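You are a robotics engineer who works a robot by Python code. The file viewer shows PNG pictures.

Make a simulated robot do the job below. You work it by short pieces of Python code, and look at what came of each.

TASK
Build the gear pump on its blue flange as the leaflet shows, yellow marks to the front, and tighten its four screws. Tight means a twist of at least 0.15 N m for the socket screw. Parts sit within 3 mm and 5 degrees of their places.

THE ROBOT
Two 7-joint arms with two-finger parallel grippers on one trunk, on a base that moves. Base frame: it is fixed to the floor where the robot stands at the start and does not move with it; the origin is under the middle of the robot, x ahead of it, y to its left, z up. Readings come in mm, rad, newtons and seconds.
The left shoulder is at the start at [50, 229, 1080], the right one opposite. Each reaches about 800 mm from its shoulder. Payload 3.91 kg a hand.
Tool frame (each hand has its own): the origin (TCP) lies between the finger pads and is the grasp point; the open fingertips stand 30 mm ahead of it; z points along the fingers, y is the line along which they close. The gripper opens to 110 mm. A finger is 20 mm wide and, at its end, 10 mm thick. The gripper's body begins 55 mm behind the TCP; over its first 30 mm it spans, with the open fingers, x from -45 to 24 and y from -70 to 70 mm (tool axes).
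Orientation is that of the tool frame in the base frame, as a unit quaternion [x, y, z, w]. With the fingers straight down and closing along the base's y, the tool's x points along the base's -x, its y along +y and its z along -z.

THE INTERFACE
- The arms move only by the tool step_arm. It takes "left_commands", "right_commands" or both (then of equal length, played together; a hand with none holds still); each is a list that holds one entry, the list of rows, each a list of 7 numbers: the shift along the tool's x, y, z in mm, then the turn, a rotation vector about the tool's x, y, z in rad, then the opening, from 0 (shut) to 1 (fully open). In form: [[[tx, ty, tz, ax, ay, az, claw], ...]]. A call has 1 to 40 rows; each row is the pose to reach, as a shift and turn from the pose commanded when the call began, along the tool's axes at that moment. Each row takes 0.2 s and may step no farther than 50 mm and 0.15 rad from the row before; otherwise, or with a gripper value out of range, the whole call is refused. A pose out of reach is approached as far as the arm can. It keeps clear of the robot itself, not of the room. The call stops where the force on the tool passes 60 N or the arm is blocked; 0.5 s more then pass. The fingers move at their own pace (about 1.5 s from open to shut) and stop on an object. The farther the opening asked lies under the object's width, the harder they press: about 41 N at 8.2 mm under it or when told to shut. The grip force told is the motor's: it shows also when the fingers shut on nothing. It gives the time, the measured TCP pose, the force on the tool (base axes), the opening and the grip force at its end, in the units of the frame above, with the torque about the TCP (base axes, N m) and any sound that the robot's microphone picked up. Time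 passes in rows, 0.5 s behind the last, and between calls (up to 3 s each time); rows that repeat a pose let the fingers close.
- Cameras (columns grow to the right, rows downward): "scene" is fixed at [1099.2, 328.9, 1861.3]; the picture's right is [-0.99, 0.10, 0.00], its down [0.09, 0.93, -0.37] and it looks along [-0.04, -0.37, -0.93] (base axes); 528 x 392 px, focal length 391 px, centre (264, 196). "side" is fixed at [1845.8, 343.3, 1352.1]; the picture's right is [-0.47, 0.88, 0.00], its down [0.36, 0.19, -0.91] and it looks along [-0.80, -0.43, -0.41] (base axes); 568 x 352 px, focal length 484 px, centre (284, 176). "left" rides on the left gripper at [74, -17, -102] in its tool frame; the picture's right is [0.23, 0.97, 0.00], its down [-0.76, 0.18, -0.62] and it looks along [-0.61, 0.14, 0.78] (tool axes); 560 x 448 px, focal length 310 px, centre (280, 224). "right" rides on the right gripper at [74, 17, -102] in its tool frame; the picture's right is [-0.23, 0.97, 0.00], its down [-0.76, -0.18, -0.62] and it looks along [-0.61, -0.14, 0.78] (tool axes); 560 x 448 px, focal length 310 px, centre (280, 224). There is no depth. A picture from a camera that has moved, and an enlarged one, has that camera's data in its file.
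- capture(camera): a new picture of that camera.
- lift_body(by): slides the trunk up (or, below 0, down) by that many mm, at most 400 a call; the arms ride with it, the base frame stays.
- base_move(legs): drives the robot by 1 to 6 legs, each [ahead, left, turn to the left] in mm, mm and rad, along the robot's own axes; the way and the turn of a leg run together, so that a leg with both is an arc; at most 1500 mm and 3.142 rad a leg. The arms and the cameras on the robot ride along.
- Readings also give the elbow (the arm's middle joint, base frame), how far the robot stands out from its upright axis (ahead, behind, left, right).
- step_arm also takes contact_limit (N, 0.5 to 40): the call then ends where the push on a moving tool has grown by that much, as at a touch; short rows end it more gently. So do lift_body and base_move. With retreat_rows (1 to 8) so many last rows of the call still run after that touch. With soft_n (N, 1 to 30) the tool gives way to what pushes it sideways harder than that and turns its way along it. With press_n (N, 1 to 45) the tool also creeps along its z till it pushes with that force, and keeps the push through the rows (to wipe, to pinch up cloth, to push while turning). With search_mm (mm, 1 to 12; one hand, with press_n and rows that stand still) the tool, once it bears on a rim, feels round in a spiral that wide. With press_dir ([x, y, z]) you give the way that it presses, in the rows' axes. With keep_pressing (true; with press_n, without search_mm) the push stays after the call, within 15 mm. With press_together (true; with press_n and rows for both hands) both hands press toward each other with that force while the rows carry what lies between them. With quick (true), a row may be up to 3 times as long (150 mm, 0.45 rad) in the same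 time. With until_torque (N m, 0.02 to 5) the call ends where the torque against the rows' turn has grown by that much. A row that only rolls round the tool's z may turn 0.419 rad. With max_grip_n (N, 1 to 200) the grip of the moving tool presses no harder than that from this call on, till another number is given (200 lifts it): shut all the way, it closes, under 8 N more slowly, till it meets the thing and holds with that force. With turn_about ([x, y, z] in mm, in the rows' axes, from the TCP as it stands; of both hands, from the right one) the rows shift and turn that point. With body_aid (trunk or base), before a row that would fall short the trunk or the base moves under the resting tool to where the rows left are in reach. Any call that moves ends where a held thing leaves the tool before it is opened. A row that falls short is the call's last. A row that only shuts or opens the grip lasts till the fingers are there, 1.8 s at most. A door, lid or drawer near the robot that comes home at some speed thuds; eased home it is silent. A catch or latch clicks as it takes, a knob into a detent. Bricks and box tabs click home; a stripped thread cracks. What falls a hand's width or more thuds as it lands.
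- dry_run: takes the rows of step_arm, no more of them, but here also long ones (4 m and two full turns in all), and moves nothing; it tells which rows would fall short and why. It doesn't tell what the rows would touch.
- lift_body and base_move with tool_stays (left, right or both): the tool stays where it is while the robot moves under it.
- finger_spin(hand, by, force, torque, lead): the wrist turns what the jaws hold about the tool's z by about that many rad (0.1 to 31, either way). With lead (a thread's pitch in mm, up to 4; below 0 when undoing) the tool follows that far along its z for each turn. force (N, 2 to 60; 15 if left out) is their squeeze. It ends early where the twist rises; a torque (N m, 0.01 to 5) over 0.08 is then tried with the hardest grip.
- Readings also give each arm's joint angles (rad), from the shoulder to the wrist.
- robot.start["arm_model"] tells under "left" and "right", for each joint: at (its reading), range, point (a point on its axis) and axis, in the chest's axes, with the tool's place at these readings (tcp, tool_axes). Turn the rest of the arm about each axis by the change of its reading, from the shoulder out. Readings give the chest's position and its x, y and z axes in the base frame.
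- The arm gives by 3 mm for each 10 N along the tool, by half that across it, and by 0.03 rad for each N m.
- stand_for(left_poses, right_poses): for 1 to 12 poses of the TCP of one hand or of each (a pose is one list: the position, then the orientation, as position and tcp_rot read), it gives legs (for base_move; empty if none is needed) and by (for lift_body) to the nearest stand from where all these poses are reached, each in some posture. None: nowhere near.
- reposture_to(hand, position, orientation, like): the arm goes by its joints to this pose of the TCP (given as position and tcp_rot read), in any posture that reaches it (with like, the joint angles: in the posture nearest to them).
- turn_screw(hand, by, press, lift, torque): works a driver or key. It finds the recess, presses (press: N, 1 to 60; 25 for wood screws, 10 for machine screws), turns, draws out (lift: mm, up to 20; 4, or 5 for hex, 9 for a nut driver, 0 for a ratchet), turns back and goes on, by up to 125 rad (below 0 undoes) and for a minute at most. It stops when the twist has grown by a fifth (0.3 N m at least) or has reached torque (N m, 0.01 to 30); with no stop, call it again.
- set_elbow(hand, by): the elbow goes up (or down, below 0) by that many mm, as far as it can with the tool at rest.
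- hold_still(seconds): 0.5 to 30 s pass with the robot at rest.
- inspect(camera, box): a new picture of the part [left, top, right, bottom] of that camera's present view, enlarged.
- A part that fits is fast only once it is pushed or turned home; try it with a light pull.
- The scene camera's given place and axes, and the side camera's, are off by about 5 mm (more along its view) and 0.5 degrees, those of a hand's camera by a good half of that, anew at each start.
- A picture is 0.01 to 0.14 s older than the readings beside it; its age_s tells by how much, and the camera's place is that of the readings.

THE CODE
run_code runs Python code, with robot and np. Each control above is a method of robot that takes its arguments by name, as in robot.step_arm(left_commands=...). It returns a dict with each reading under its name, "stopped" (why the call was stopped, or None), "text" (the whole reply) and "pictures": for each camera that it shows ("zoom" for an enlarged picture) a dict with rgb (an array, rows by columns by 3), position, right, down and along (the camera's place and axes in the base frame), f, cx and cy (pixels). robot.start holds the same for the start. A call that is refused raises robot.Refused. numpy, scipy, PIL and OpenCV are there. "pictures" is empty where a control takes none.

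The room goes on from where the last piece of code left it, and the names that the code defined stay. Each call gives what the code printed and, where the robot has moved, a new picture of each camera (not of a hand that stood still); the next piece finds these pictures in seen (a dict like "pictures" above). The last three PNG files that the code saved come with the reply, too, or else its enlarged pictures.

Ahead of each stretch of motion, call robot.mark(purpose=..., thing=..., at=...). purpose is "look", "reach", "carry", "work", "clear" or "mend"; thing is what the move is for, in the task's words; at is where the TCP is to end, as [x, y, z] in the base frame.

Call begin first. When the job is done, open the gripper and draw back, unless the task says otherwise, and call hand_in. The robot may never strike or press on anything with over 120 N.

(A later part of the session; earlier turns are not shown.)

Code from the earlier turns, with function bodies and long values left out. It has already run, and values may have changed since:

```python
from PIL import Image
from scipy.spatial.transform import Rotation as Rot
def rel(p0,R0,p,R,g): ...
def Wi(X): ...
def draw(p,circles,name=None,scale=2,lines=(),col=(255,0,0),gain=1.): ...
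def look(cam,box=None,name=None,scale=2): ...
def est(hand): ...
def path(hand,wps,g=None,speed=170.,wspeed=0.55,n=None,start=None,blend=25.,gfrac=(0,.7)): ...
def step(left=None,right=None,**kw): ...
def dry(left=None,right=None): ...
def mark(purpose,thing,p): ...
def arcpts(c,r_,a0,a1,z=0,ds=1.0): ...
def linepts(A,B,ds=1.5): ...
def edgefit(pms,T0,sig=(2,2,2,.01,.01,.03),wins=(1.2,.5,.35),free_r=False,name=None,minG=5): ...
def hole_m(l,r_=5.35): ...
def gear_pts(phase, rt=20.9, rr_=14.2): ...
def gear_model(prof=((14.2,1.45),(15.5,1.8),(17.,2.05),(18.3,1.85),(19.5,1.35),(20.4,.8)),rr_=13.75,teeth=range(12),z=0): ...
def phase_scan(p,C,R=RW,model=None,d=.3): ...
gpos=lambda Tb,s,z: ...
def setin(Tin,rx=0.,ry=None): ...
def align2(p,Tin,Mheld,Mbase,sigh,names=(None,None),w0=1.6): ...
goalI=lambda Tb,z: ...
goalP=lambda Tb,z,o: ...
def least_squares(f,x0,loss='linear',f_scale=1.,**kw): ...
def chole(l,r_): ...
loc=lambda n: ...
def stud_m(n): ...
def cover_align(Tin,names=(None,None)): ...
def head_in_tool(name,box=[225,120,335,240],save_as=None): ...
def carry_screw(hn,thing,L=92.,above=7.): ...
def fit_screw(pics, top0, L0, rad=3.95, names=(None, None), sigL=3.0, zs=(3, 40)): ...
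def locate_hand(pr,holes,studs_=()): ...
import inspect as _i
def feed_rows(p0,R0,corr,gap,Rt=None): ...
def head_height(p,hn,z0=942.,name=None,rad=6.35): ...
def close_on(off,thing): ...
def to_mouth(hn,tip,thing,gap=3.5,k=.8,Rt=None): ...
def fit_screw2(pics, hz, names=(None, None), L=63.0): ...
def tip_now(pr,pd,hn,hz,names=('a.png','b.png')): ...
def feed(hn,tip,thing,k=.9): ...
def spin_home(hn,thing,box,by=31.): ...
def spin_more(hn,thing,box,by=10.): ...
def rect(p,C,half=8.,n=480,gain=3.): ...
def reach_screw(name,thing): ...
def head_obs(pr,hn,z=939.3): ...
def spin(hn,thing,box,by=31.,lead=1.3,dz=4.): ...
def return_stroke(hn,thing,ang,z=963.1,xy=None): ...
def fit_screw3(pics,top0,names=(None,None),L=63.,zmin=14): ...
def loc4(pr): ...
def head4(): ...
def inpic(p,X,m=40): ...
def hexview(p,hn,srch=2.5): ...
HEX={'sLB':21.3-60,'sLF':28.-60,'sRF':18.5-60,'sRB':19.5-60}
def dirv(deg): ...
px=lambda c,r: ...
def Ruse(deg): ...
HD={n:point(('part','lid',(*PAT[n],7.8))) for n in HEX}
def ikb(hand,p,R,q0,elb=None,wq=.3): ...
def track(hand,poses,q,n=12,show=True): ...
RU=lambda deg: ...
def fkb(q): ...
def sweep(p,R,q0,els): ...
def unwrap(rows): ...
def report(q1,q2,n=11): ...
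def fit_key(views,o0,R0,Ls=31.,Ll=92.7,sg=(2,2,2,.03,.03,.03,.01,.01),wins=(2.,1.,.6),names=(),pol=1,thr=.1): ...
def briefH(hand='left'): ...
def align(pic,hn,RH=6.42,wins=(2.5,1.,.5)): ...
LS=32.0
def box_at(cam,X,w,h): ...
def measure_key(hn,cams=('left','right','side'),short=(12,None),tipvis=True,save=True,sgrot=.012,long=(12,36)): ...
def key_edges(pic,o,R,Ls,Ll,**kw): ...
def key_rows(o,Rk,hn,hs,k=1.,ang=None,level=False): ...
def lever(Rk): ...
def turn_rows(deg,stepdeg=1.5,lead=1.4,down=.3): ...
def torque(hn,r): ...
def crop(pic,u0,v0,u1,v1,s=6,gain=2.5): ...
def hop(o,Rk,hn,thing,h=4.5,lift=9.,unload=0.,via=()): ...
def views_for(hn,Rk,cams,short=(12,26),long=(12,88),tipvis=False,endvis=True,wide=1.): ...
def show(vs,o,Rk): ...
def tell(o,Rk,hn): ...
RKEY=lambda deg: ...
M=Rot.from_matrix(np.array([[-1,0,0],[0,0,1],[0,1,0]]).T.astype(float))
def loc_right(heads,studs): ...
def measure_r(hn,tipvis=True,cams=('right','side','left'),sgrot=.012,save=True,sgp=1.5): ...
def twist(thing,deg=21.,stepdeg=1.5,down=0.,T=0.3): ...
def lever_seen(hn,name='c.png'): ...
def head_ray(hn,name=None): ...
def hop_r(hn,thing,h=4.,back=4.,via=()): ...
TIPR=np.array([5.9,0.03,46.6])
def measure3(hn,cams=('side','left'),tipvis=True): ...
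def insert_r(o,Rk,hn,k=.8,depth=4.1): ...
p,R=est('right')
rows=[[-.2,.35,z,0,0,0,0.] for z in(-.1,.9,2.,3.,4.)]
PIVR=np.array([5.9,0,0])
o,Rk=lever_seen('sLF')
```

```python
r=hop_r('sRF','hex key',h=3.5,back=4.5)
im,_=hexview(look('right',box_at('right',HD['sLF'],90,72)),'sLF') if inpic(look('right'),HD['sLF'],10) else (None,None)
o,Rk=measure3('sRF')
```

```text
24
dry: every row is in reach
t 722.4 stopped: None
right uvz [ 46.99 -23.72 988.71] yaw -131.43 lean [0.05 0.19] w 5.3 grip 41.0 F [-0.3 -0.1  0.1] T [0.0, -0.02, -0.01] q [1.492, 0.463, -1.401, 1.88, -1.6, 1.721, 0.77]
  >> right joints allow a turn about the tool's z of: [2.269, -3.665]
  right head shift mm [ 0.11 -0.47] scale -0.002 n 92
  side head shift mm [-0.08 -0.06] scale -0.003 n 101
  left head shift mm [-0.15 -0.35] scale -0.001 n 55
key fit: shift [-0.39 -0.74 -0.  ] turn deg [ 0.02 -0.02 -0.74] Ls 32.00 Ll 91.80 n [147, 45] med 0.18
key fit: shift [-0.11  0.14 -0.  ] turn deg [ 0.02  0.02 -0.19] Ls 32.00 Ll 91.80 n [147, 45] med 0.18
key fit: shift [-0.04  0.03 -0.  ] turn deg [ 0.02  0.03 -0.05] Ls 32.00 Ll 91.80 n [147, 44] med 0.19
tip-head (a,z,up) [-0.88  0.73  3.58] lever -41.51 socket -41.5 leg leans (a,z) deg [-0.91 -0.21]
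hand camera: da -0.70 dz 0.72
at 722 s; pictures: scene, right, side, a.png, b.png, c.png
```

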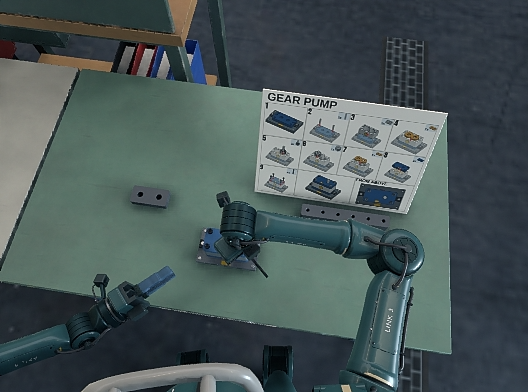

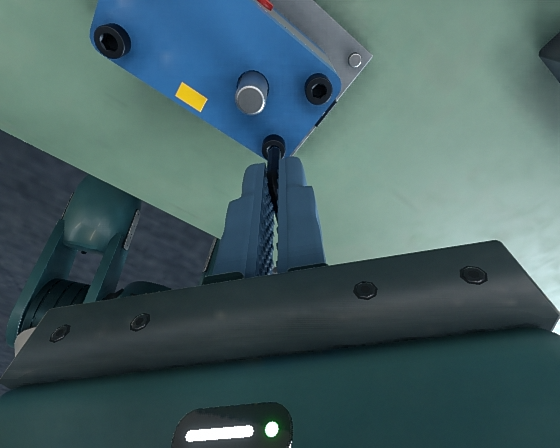

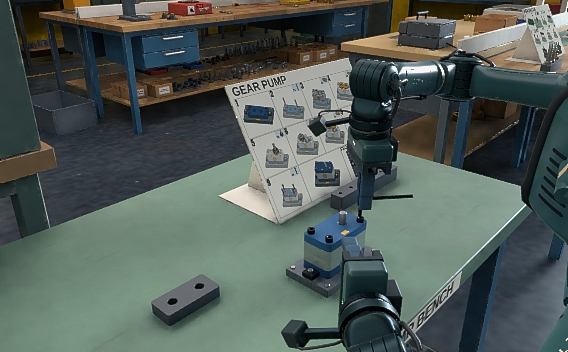

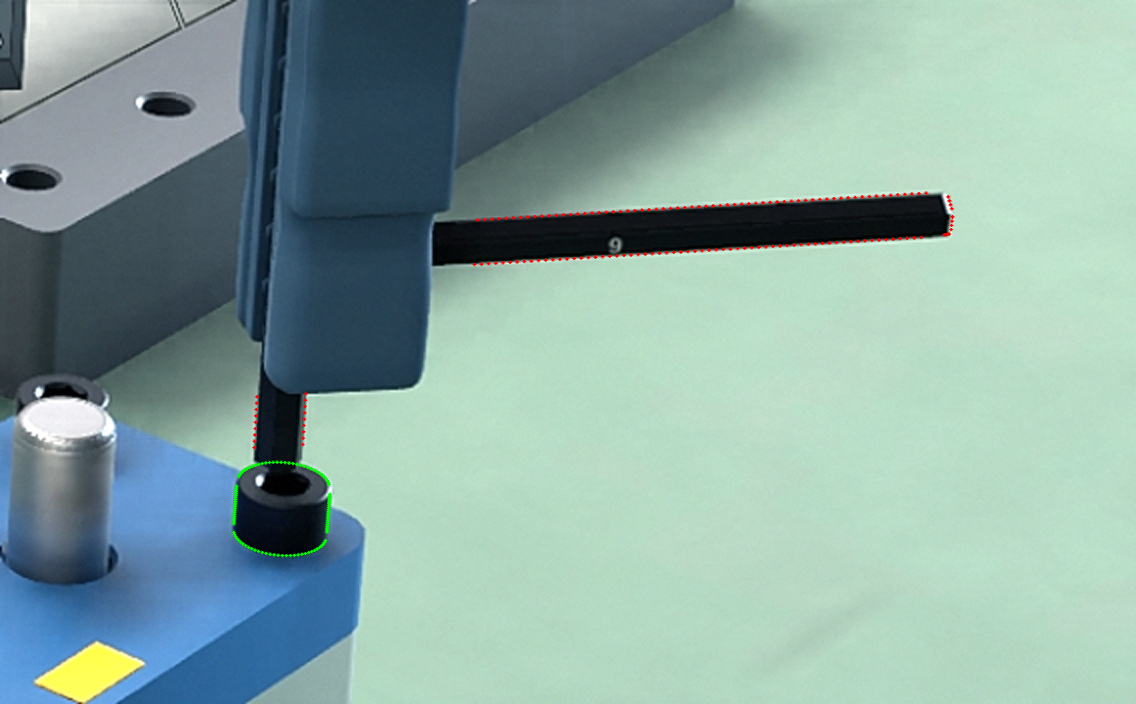

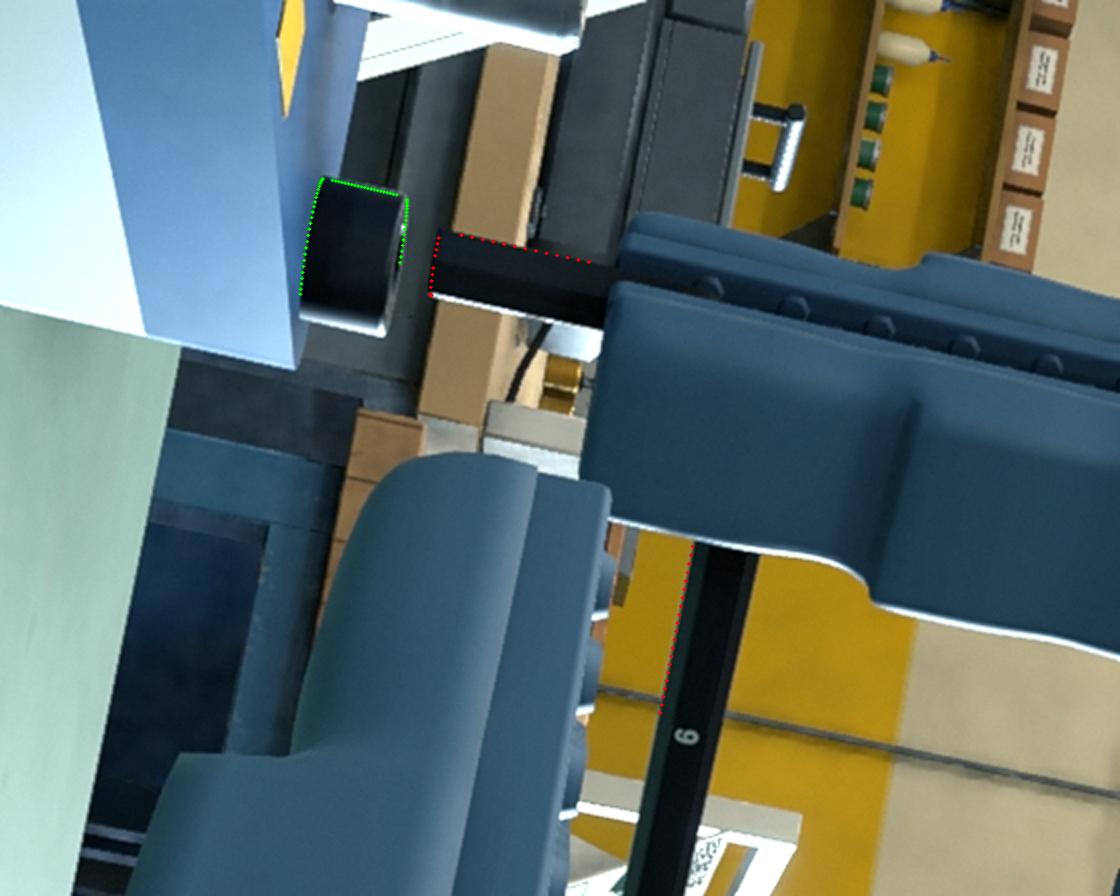

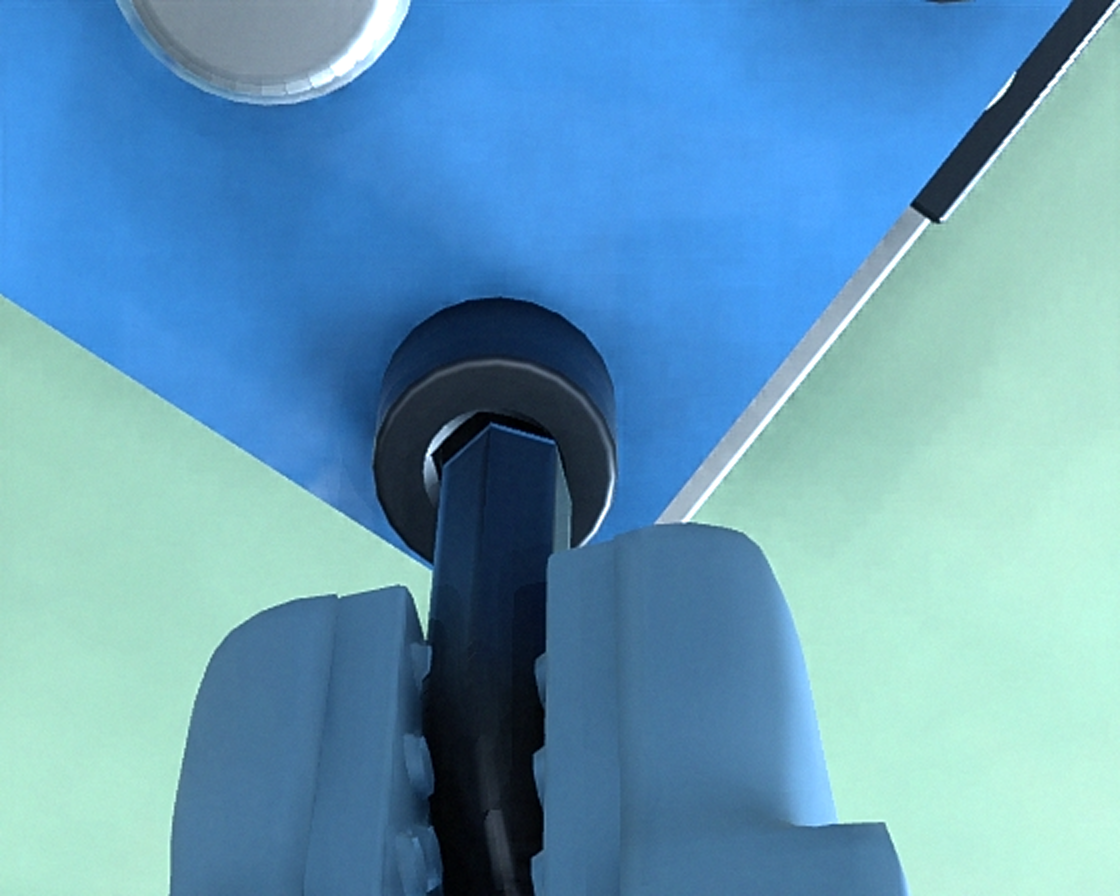

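```python
def insert_r(o,Rk,hn,k=.9,depth=4.1,lim=6):
    p,R=est('right'); tip=o+Rk.apply([0,LS,0]); c=(HD[hn]-tip)*[k,k,0]; gap=tip[2]-HD[hn][2]
    n=int(np.ceil((gap-.5+depth)/1.2)); ds=[.5]+list(np.linspace(.5,gap+depth,n+1)[1:])
    rows=[rel(p,R,p+c-[0,0,d],R,0.) for d in ds]
    mark('carry','hex key',p+c-[0,0,gap+depth]); return step(right=rows,contact_limit=lim)
r=insert_r(o,Rk,'sRF')
o,Rk=measure3('sRF',tipvis=False)
```

```text
t 724.1 stopped: None
right uvz [ 47.97 -25.4  985.79] yaw -131.52 lean [-0.12  0.3 ] w 5.3 grip 41.4 F [-1.2 -0.1  4. ] T [-0.06, -0.08, 0.03] q [1.485, 0.468, -1.405, 1.895, -1.609, 1.714, 0.78]
  >> right joints allow a turn about the tool's z of: [2.269, -3.665]
  right head shift mm [ 1.06 -0.8 ] scale -0.002 n 89
  side head shift mm [-0.09 -0.05] scale -0.003 n 97
  left head shift mm [-0.18 -0.69] scale -0.000 n 55
key fit: shift [ 0.7  -0.34 -0.01] turn deg [ 0.02  0.02 -0.55] Ls 32.00 Ll 91.80 n [137, 20] med 0.18
key fit: shift [-0.53 -0.38 -0.  ] turn deg [ 0.02 -0.   -0.15] Ls 32.00 Ll 91.80 n [139, 29] med 0.15
key fit: shift [-0.04  0.04 -0.  ] turn deg [ 0.02 -0.   -0.03] Ls 32.00 Ll 91.80 n [141, 29] med 0.15
tip-head (a,z,up) [ 1.45 -0.85  0.6 ] lever -41.53 socket -41.5 leg leans (a,z) deg [-0.44 -0.2 ]
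hand camera: da 1.50 dz -0.86
at 724 s; pictures: scene, right, side, a.png, b.png, c.png
```

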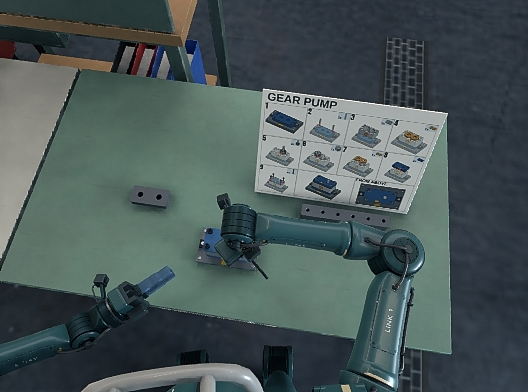

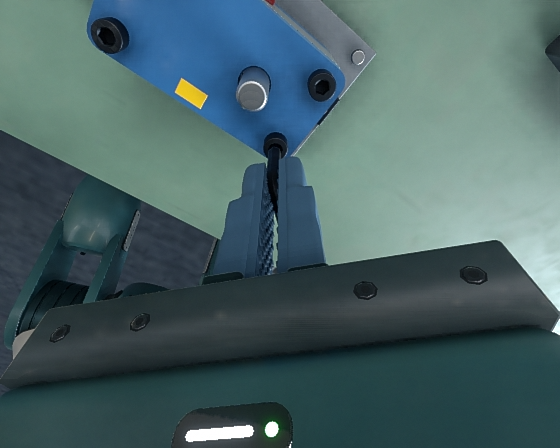

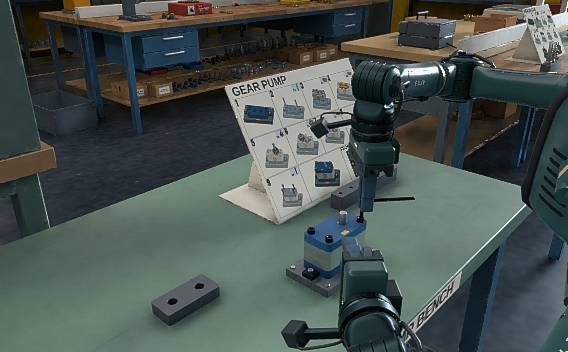

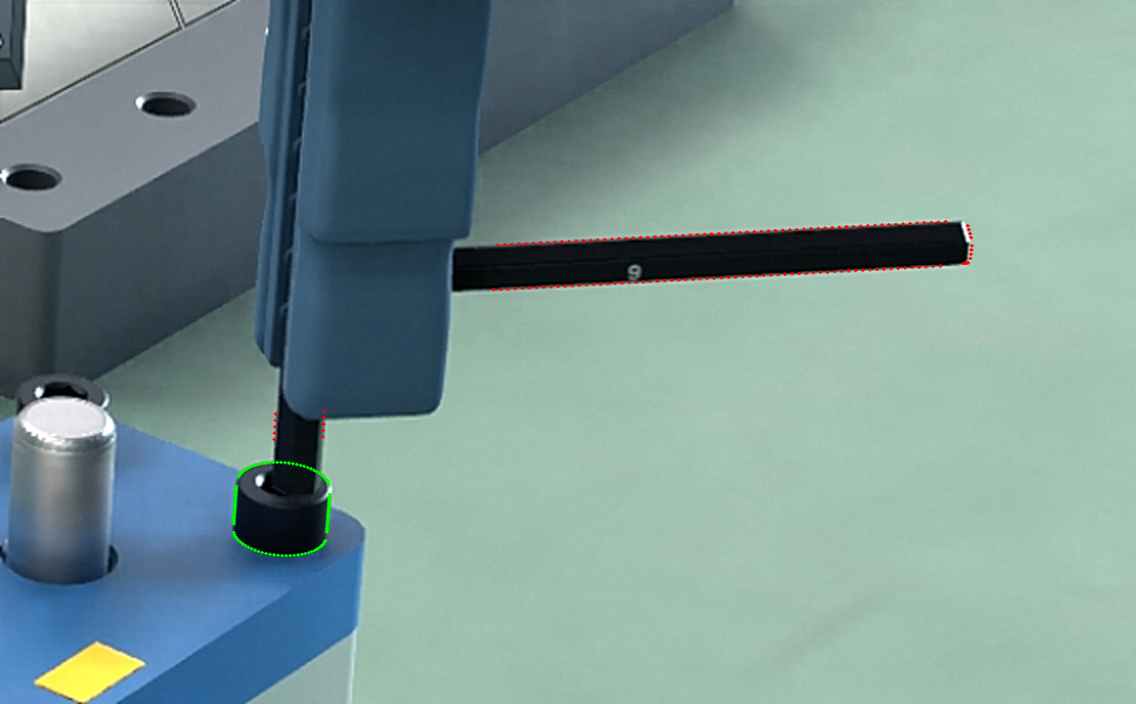

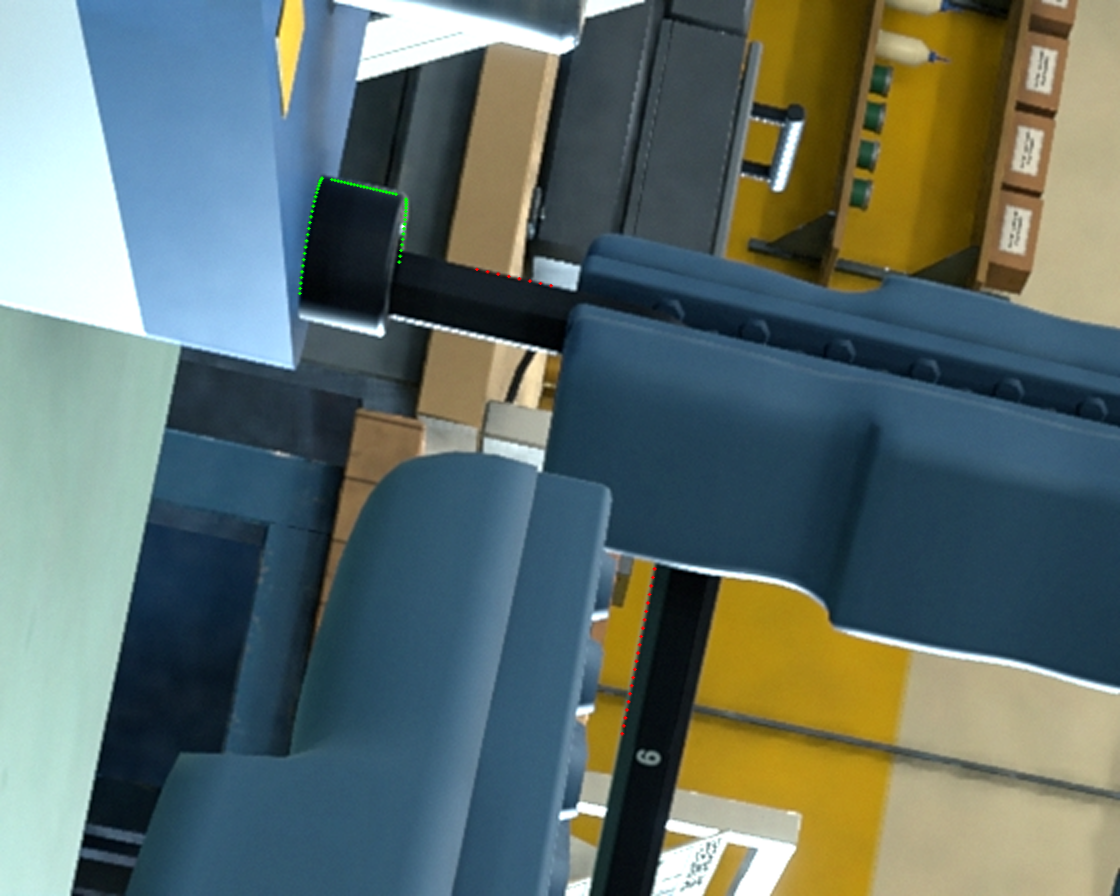

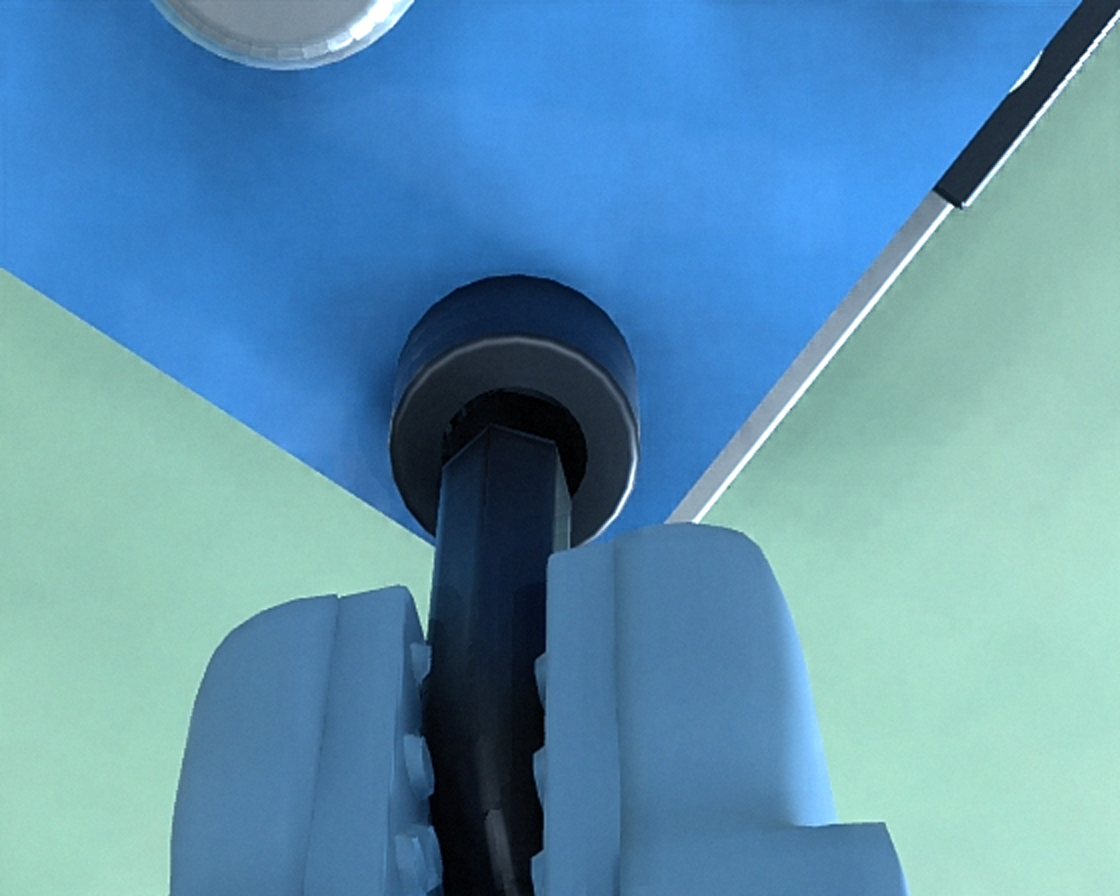

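```python
p,R=est('right'); rows=[[1.55*f,.9*f,-.3,0,0,0,0.] for f in(.4,.75,1.)]
mark('carry','hex key',p+R.apply(rows[-1][:3])); r=step(right=rows)
o,Rk=measure3('sRF',tipvis=False)
```

```text
t 725.1 stopped: None
right uvz [ 47.16 -24.32 982.51] yaw -131.36 lean [-0.04  0.01] w 5.3 grip 41.1 F [-0.5 -0.3 -1. ] T [0.03, -0.07, 0.0] q [1.48, 0.464, -1.408, 1.883, -1.611, 1.712, 0.77]
  >> right joints allow a turn about the tool's z of: [2.269, -3.665]
  right head shift mm [ 0.2  -0.62] scale -0.001 n 83
  side head shift mm [-0.09 -0.06] scale -0.003 n 102
  left head shift mm [ 0.05 -0.32] scale -0.000 n 52
key fit: shift [-0.08 -0.69 -0.01] turn deg [ 0.02  0.02 -0.56] Ls 32.00 Ll 91.80 n [141, 29] med 0.16
key fit: shift [-0.17  0.01 -0.  ] turn deg [ 0.02 -0.03 -0.11] Ls 32.00 Ll 91.80 n [141, 29] med 0.16
key fit: shift [-0.03  0.   -0.  ] turn deg [ 0.02 -0.02 -0.  ] Ls 32.00 Ll 91.80 n [143, 29] med 0.16
tip-head (a,z,up) [-0.12  0.03 -2.71] lever -41.33 socket -41.5 leg leans (a,z) deg [-0.64 -0.04]
hand camera: da -0.01 dz 0.03
at 725 s; pictures: scene, right, side, a.png, b.png, c.png
```

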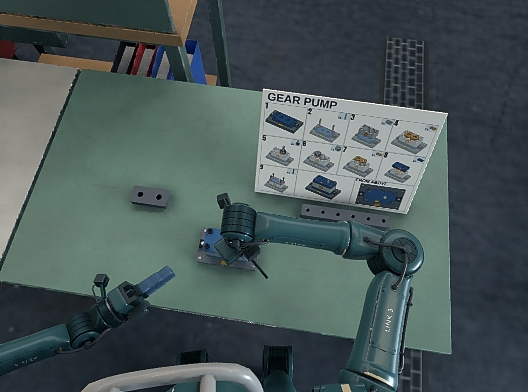

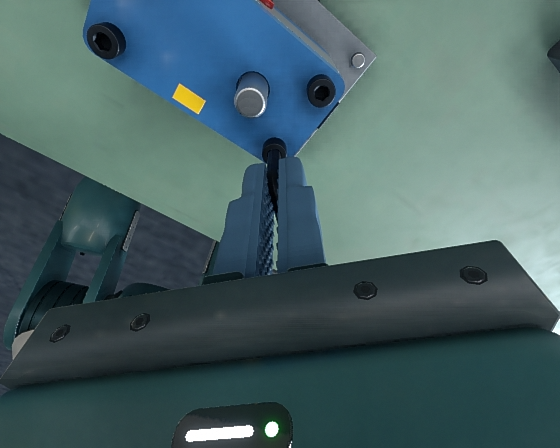

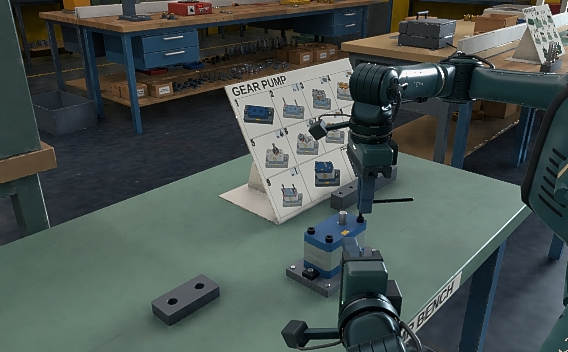

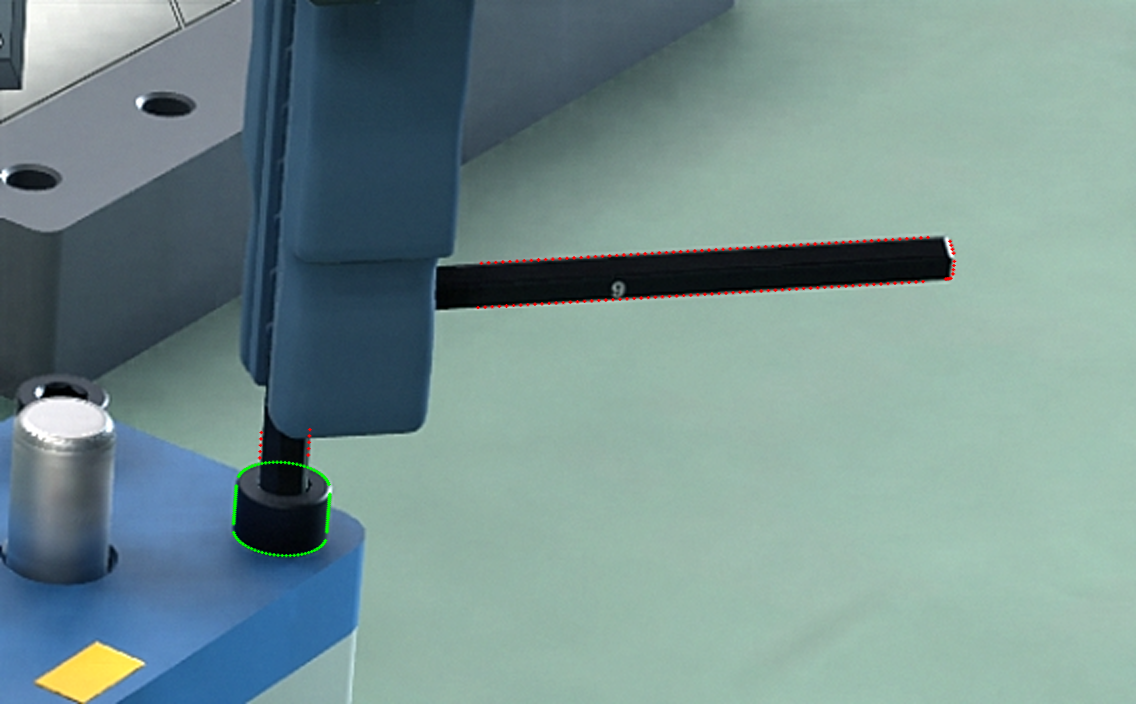

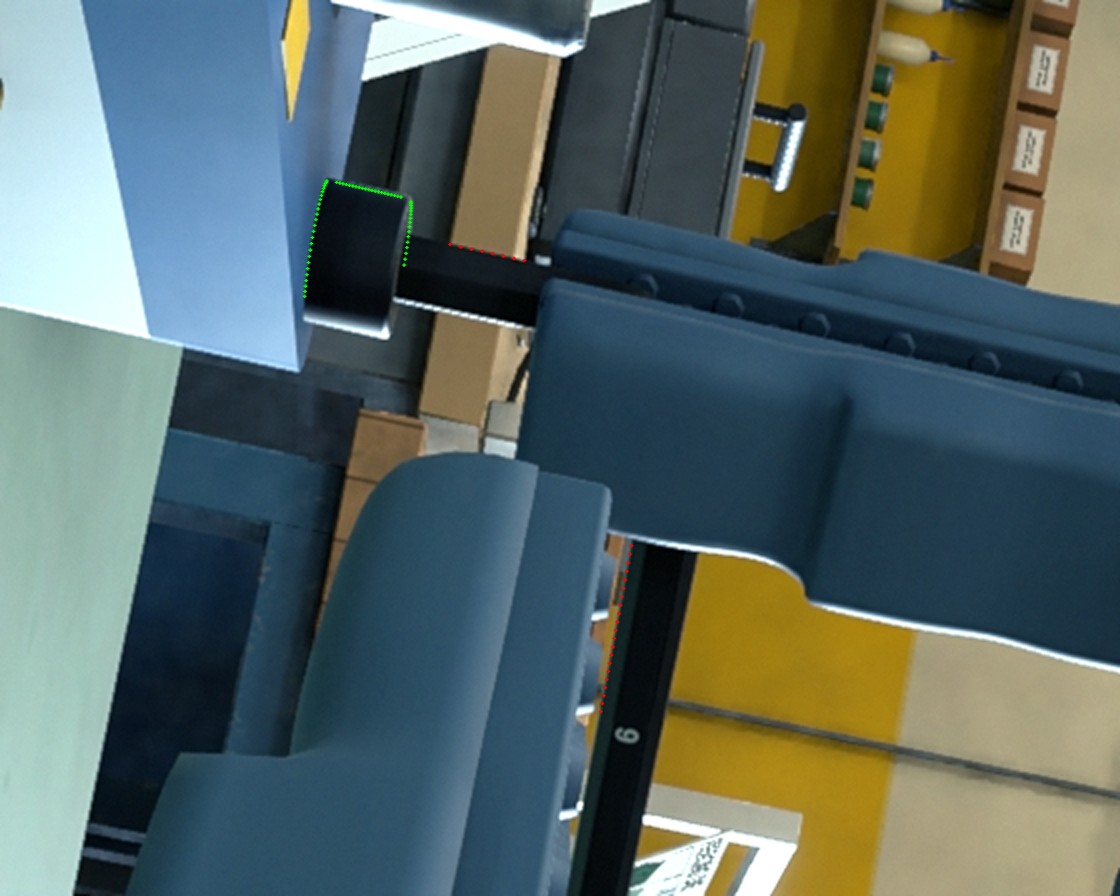

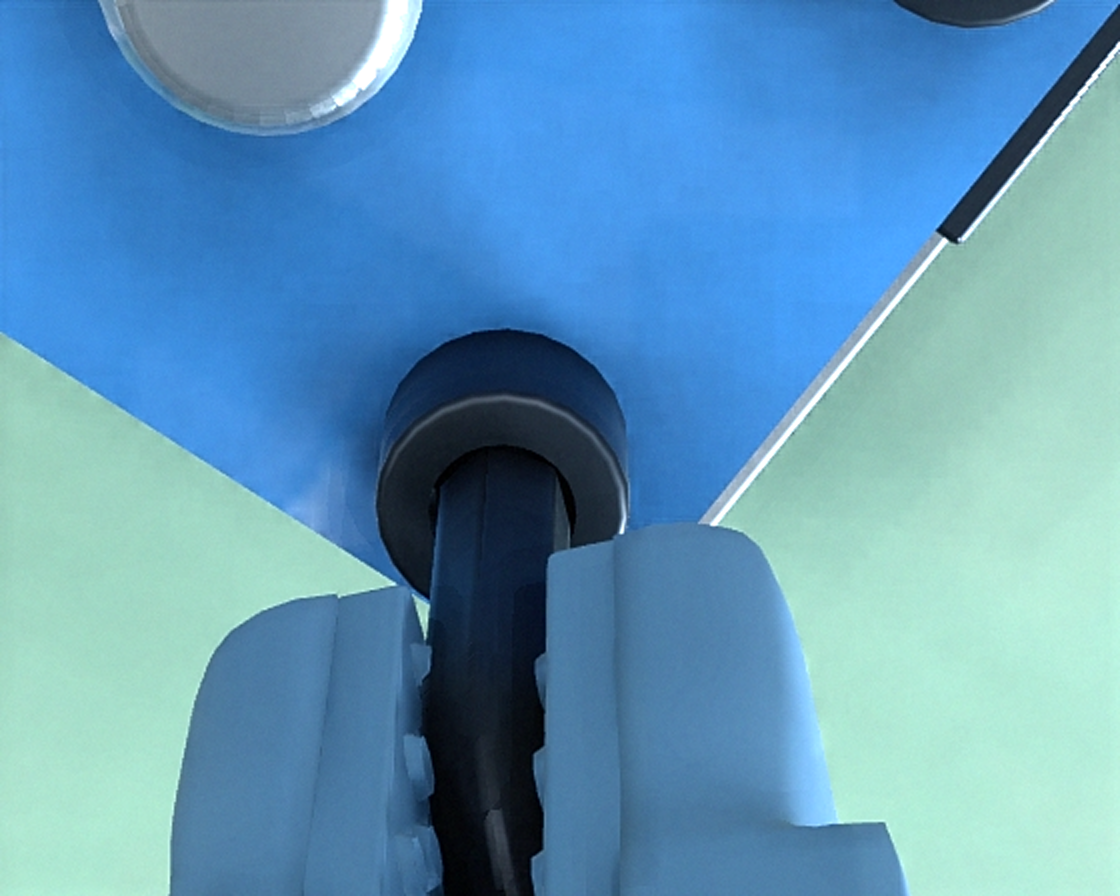

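```python
r=twist('screw 2',down=1.1)
o,Rk=lever_seen('sRF')
```

```text
t 726.9 stopped: stopped in row 7 (right hand): the torque grew by the amount asked; the commanded pose is now the measured one
right uvz [ 46.98 -24.56 982.5 ] yaw -139.28 lean [-0.23 -0.2 ] w 5.4 grip 40.5 F [-0.3  0.5  0.6] T [0.0, -0.04, 0.06] q [1.475, 0.466, -1.403, 1.883, -1.611, 1.71, 0.906]
  >> right joints allow a turn about the tool's z of: [2.094, -3.84]
  >> stopped in row 7 (right hand): the torque grew by the amount asked; the commanded pose is now the measured one
hand turned 7.9 deg
  side head shift mm [-0.09 -0.04] scale -0.003 n 104
key fit: shift [-0.3  -0.69 -0.52] turn deg [ 1.55 -1.19 -0.16] Ls 32.00 Ll 91.80 n [146, 92] med 0.07
tip-head (a,z,up) [-0.42  0.92 -2.71] lever -48.09 socket -41.5 leg leans (a,z) deg [-0.16 -1.25]
turn in tool deg [-1.55 -0.16 -1.19]
at 727 s; pictures: scene, right, side, a.png, b.png
```

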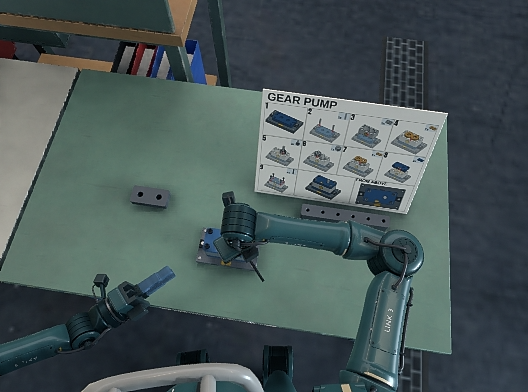

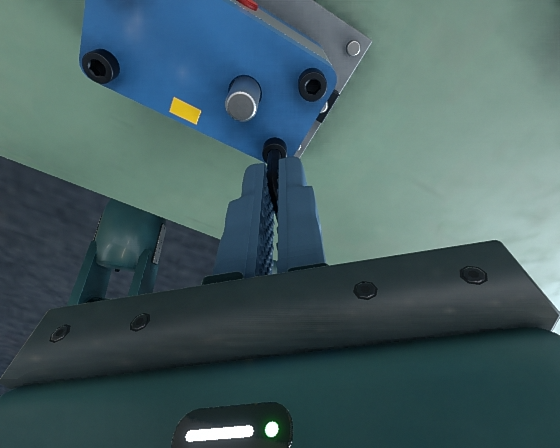

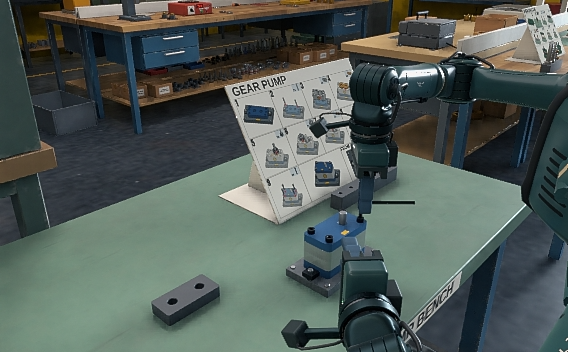

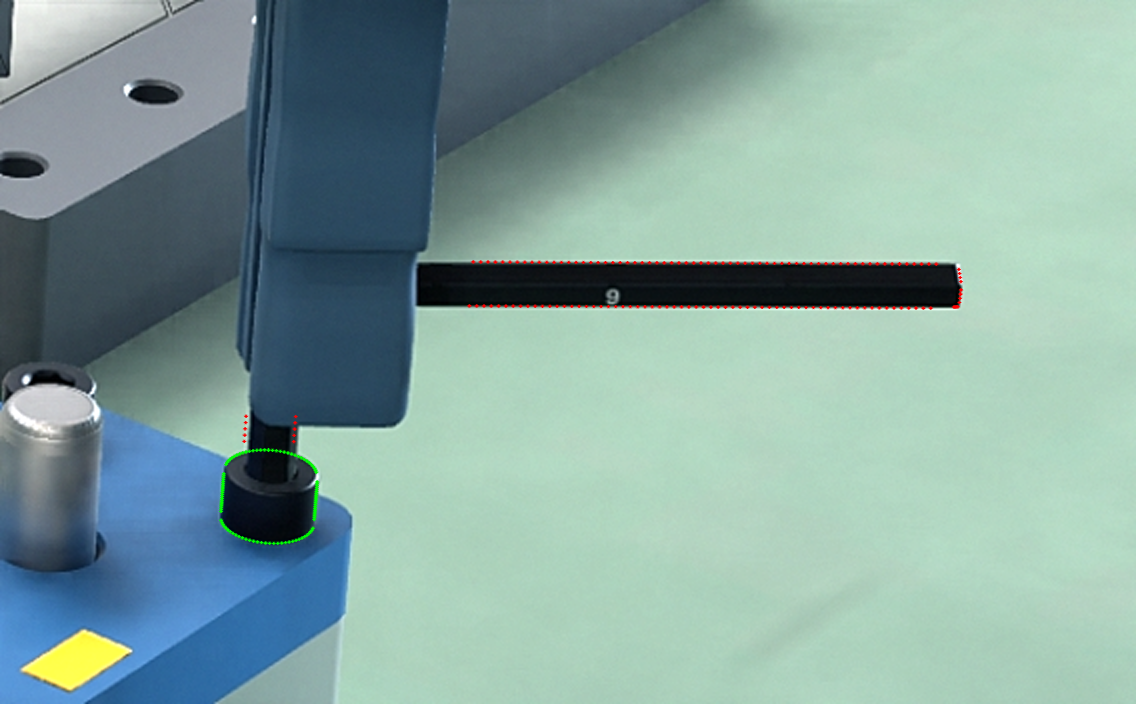

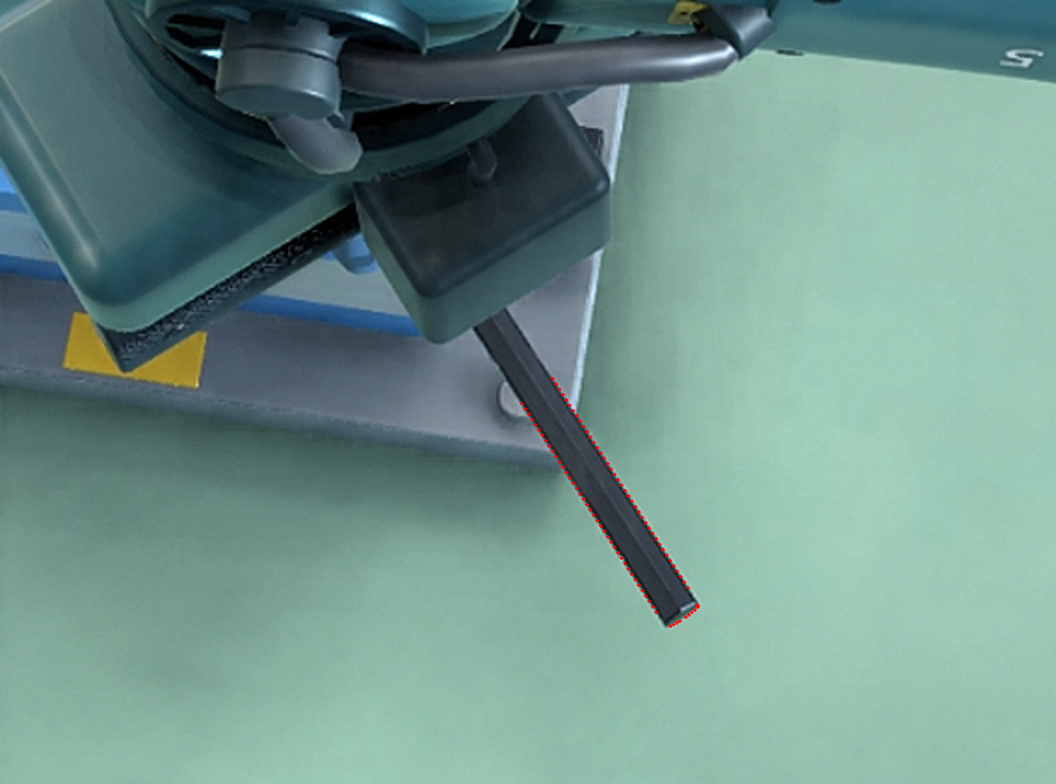

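```python
def hop_r(hn,thing,h=3.,back=4.):
    p,R=est('right'); Rb=R*Rot.from_rotvec([0,0,-np.radians(back)]); pb=p+R.apply(PIVR)-Rb.apply(PIVR)
    rows=[rel(p,R,pb,Rb,0.)]+[rel(p,R,pb+[0,0,z],Rb,0.) for z in(2.,5.5)]
    Rt=RKEY(HEX[hn])*M; tgt=HD[hn]+[0,0,h]-Rt.apply(TIPR); s=pb+[0,0,5.5]; up=pb+[0,0,11.]
    for w in path('right',[(up,Rb),(tgt+[0,0,8.],Rt),(tgt,Rt)],speed=25,wspeed=.4,blend=3,start=(s,Rb)):
        rows.append(rel(p,R,s+Rb.apply(w[:3]),Rb*Rot.from_rotvec(w[3:6]),0.))
    if dry(right=rows):
        mark('carry',thing,tgt); return step(right=rows,contact_limit=10)
r=hop_r('sRB','hex key')
c_,d_,q=head_ray('sRB'); p,R=est('right')
kl=look('left',box_at('left',HD['sRB']+[0,0,15],100,80),'a.png'); kd=look('side',box_at('side',HD['sRB']+[0,0,18]+dirv(-40)*40,90,56),'b.png'); Image.fromarray(draw(q,[],gain=2.)).save('c.png')
```

```text
dry: every row is in reach
t 730.4 stopped: None
right uvz [ 46.59  13.7  988.45] yaw -130.30 lean [0.25 0.15] w 5.3 grip 40.8 F [ 0.6  0.1 -0.3] T [-0.02, 0.02, 0.01] q [1.496, 0.45, -1.401, 1.747, -1.616, 1.721, 0.63]
  >> right joints allow a turn about the tool's z of: [2.443, -3.491]
  right head shift mm [ 0.79 -0.94] scale -0.003 n 95
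at 730 s; pictures: scene, right, side, a.png, b.png, c.png
```

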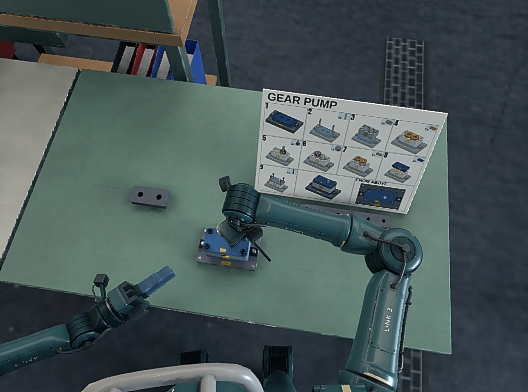

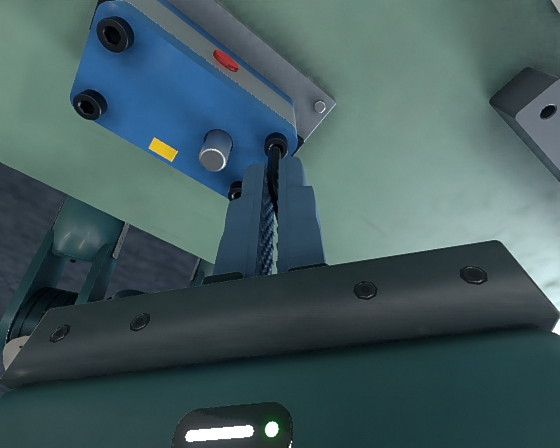

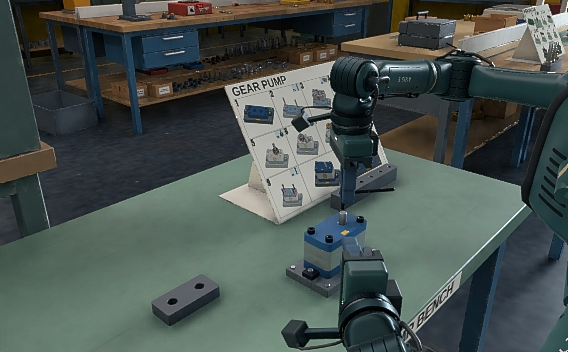

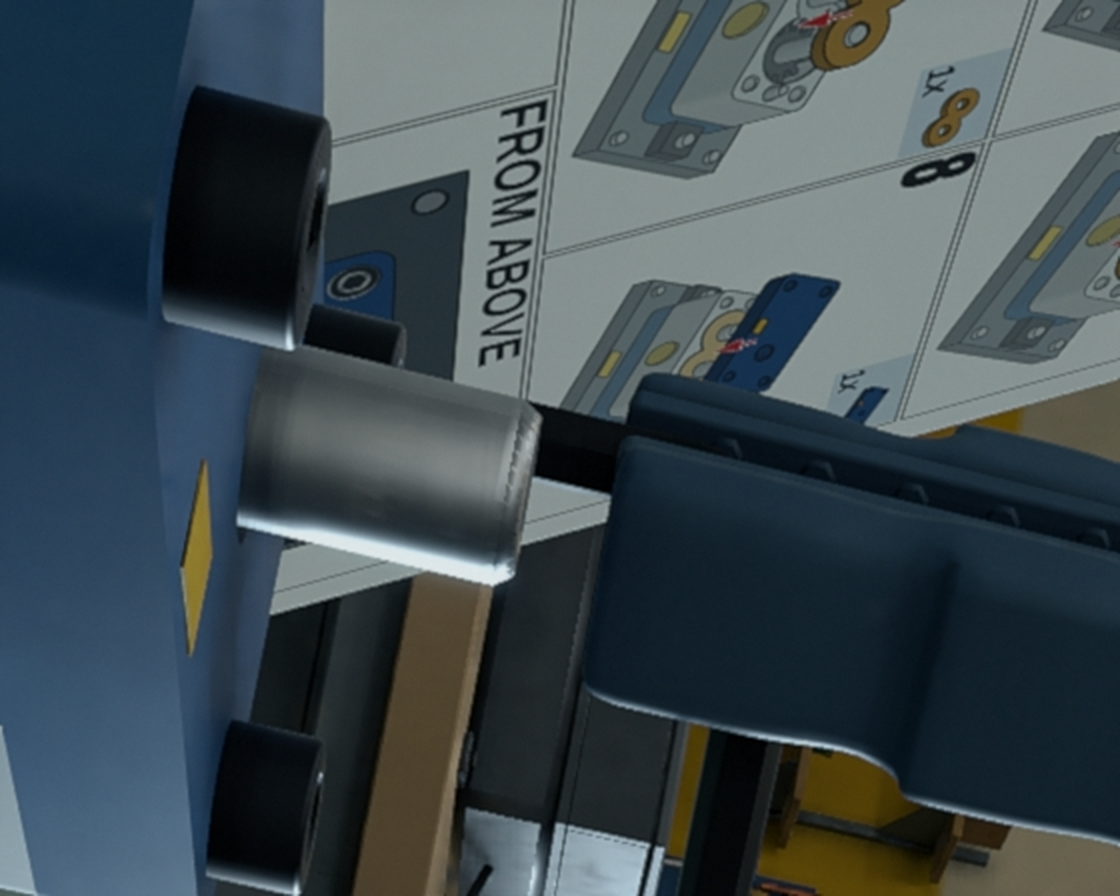

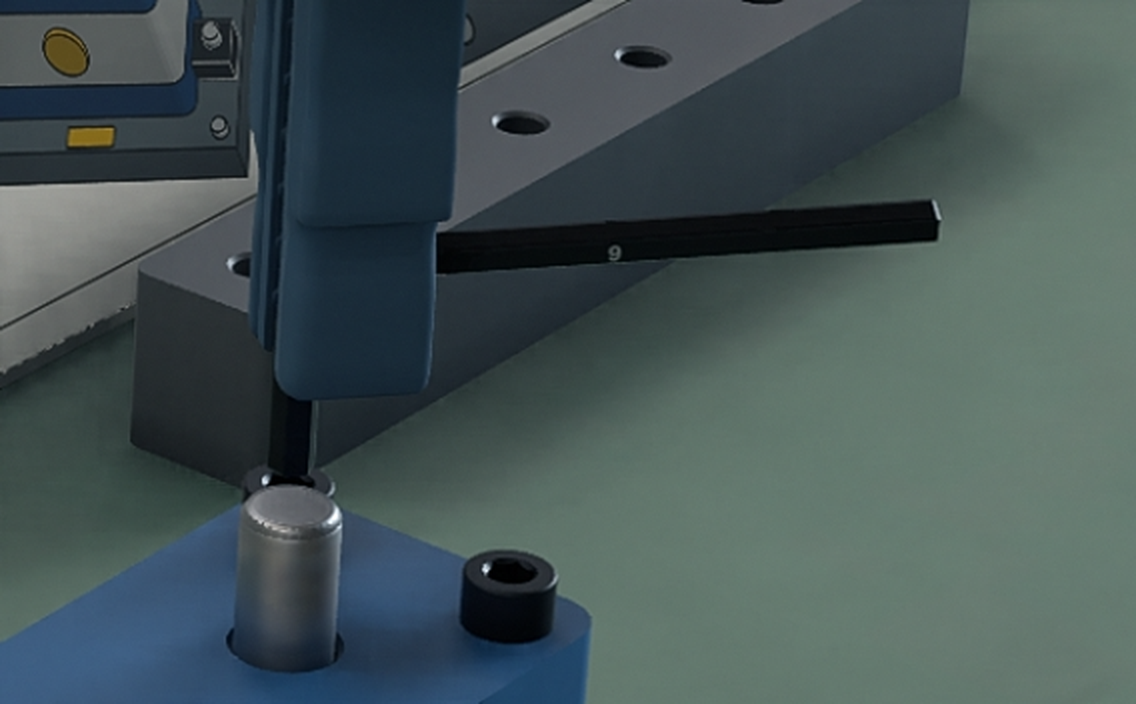

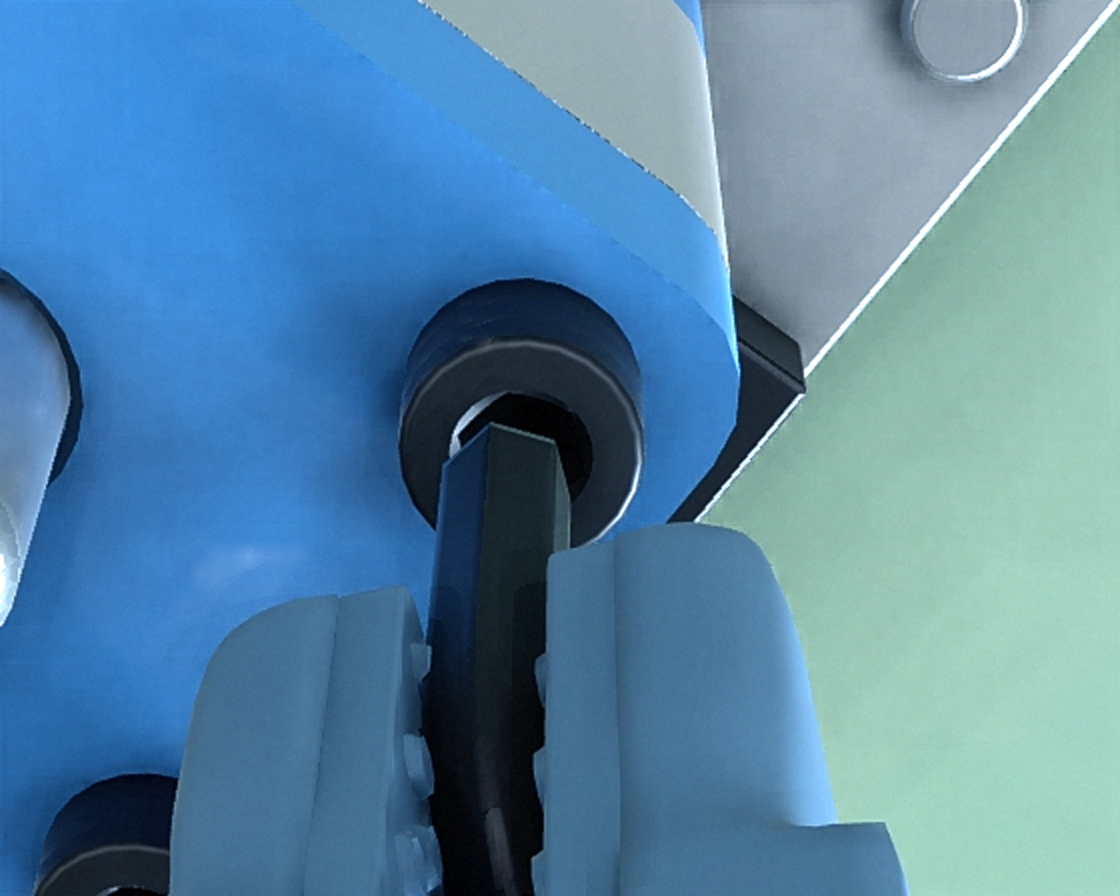

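```python
exec(_i.getsource(measure3).replace("def measure3(hn,","def measure4(hn,ref='sRF',").replace("90,56)),hn)","90,56)),ref)").replace("110,88)),hn)","110,88)),ref)").replace("[0,0,18]+Rk.apply([15,0,0])","[0,0,14]+Rk.apply([20,0,0])").replace("short_rng=(18,31 if tipvis else 26),ends=(False,tipvis)","short_rng=(17,23),ends=(False,False)").replace("[0,0,18]+Rk.apply([40,0,0])","[0,0,10]+Rk.apply([40,0,0])"))
o,Rk=measure4('sRB')
```

```text
right head shift mm [ 0.79 -0.94] scale -0.003 n 93
  side head shift mm [-0.08 -0.06] scale -0.003 n 107
  left head shift mm [-0.14 -0.29] scale -0.001 n 55
key fit: shift [-0.36 -0.99 -0.02] turn deg [ 0.01  0.13 -0.22] Ls 32.00 Ll 91.80 n [132, 21] med 0.18
key fit: shift [-0.35  0.08  0.  ] turn deg [ 0.02 -0.02 -0.32] Ls 32.00 Ll 91.80 n [148, 21] med 0.20
key fit: shift [-0.01  0.04 -0.  ] turn deg [ 0.02  0.01 -0.05] Ls 32.00 Ll 91.80 n [149, 21] med 0.19
tip-head (a,z,up) [-0.82 -0.84  3.69] lever -40.35 socket -40.5 leg leans (a,z) deg [-0.68 -0.33]
hand camera: da -0.00 dz -0.85
at 730 s; pictures: a.png, b.png, c.png
```

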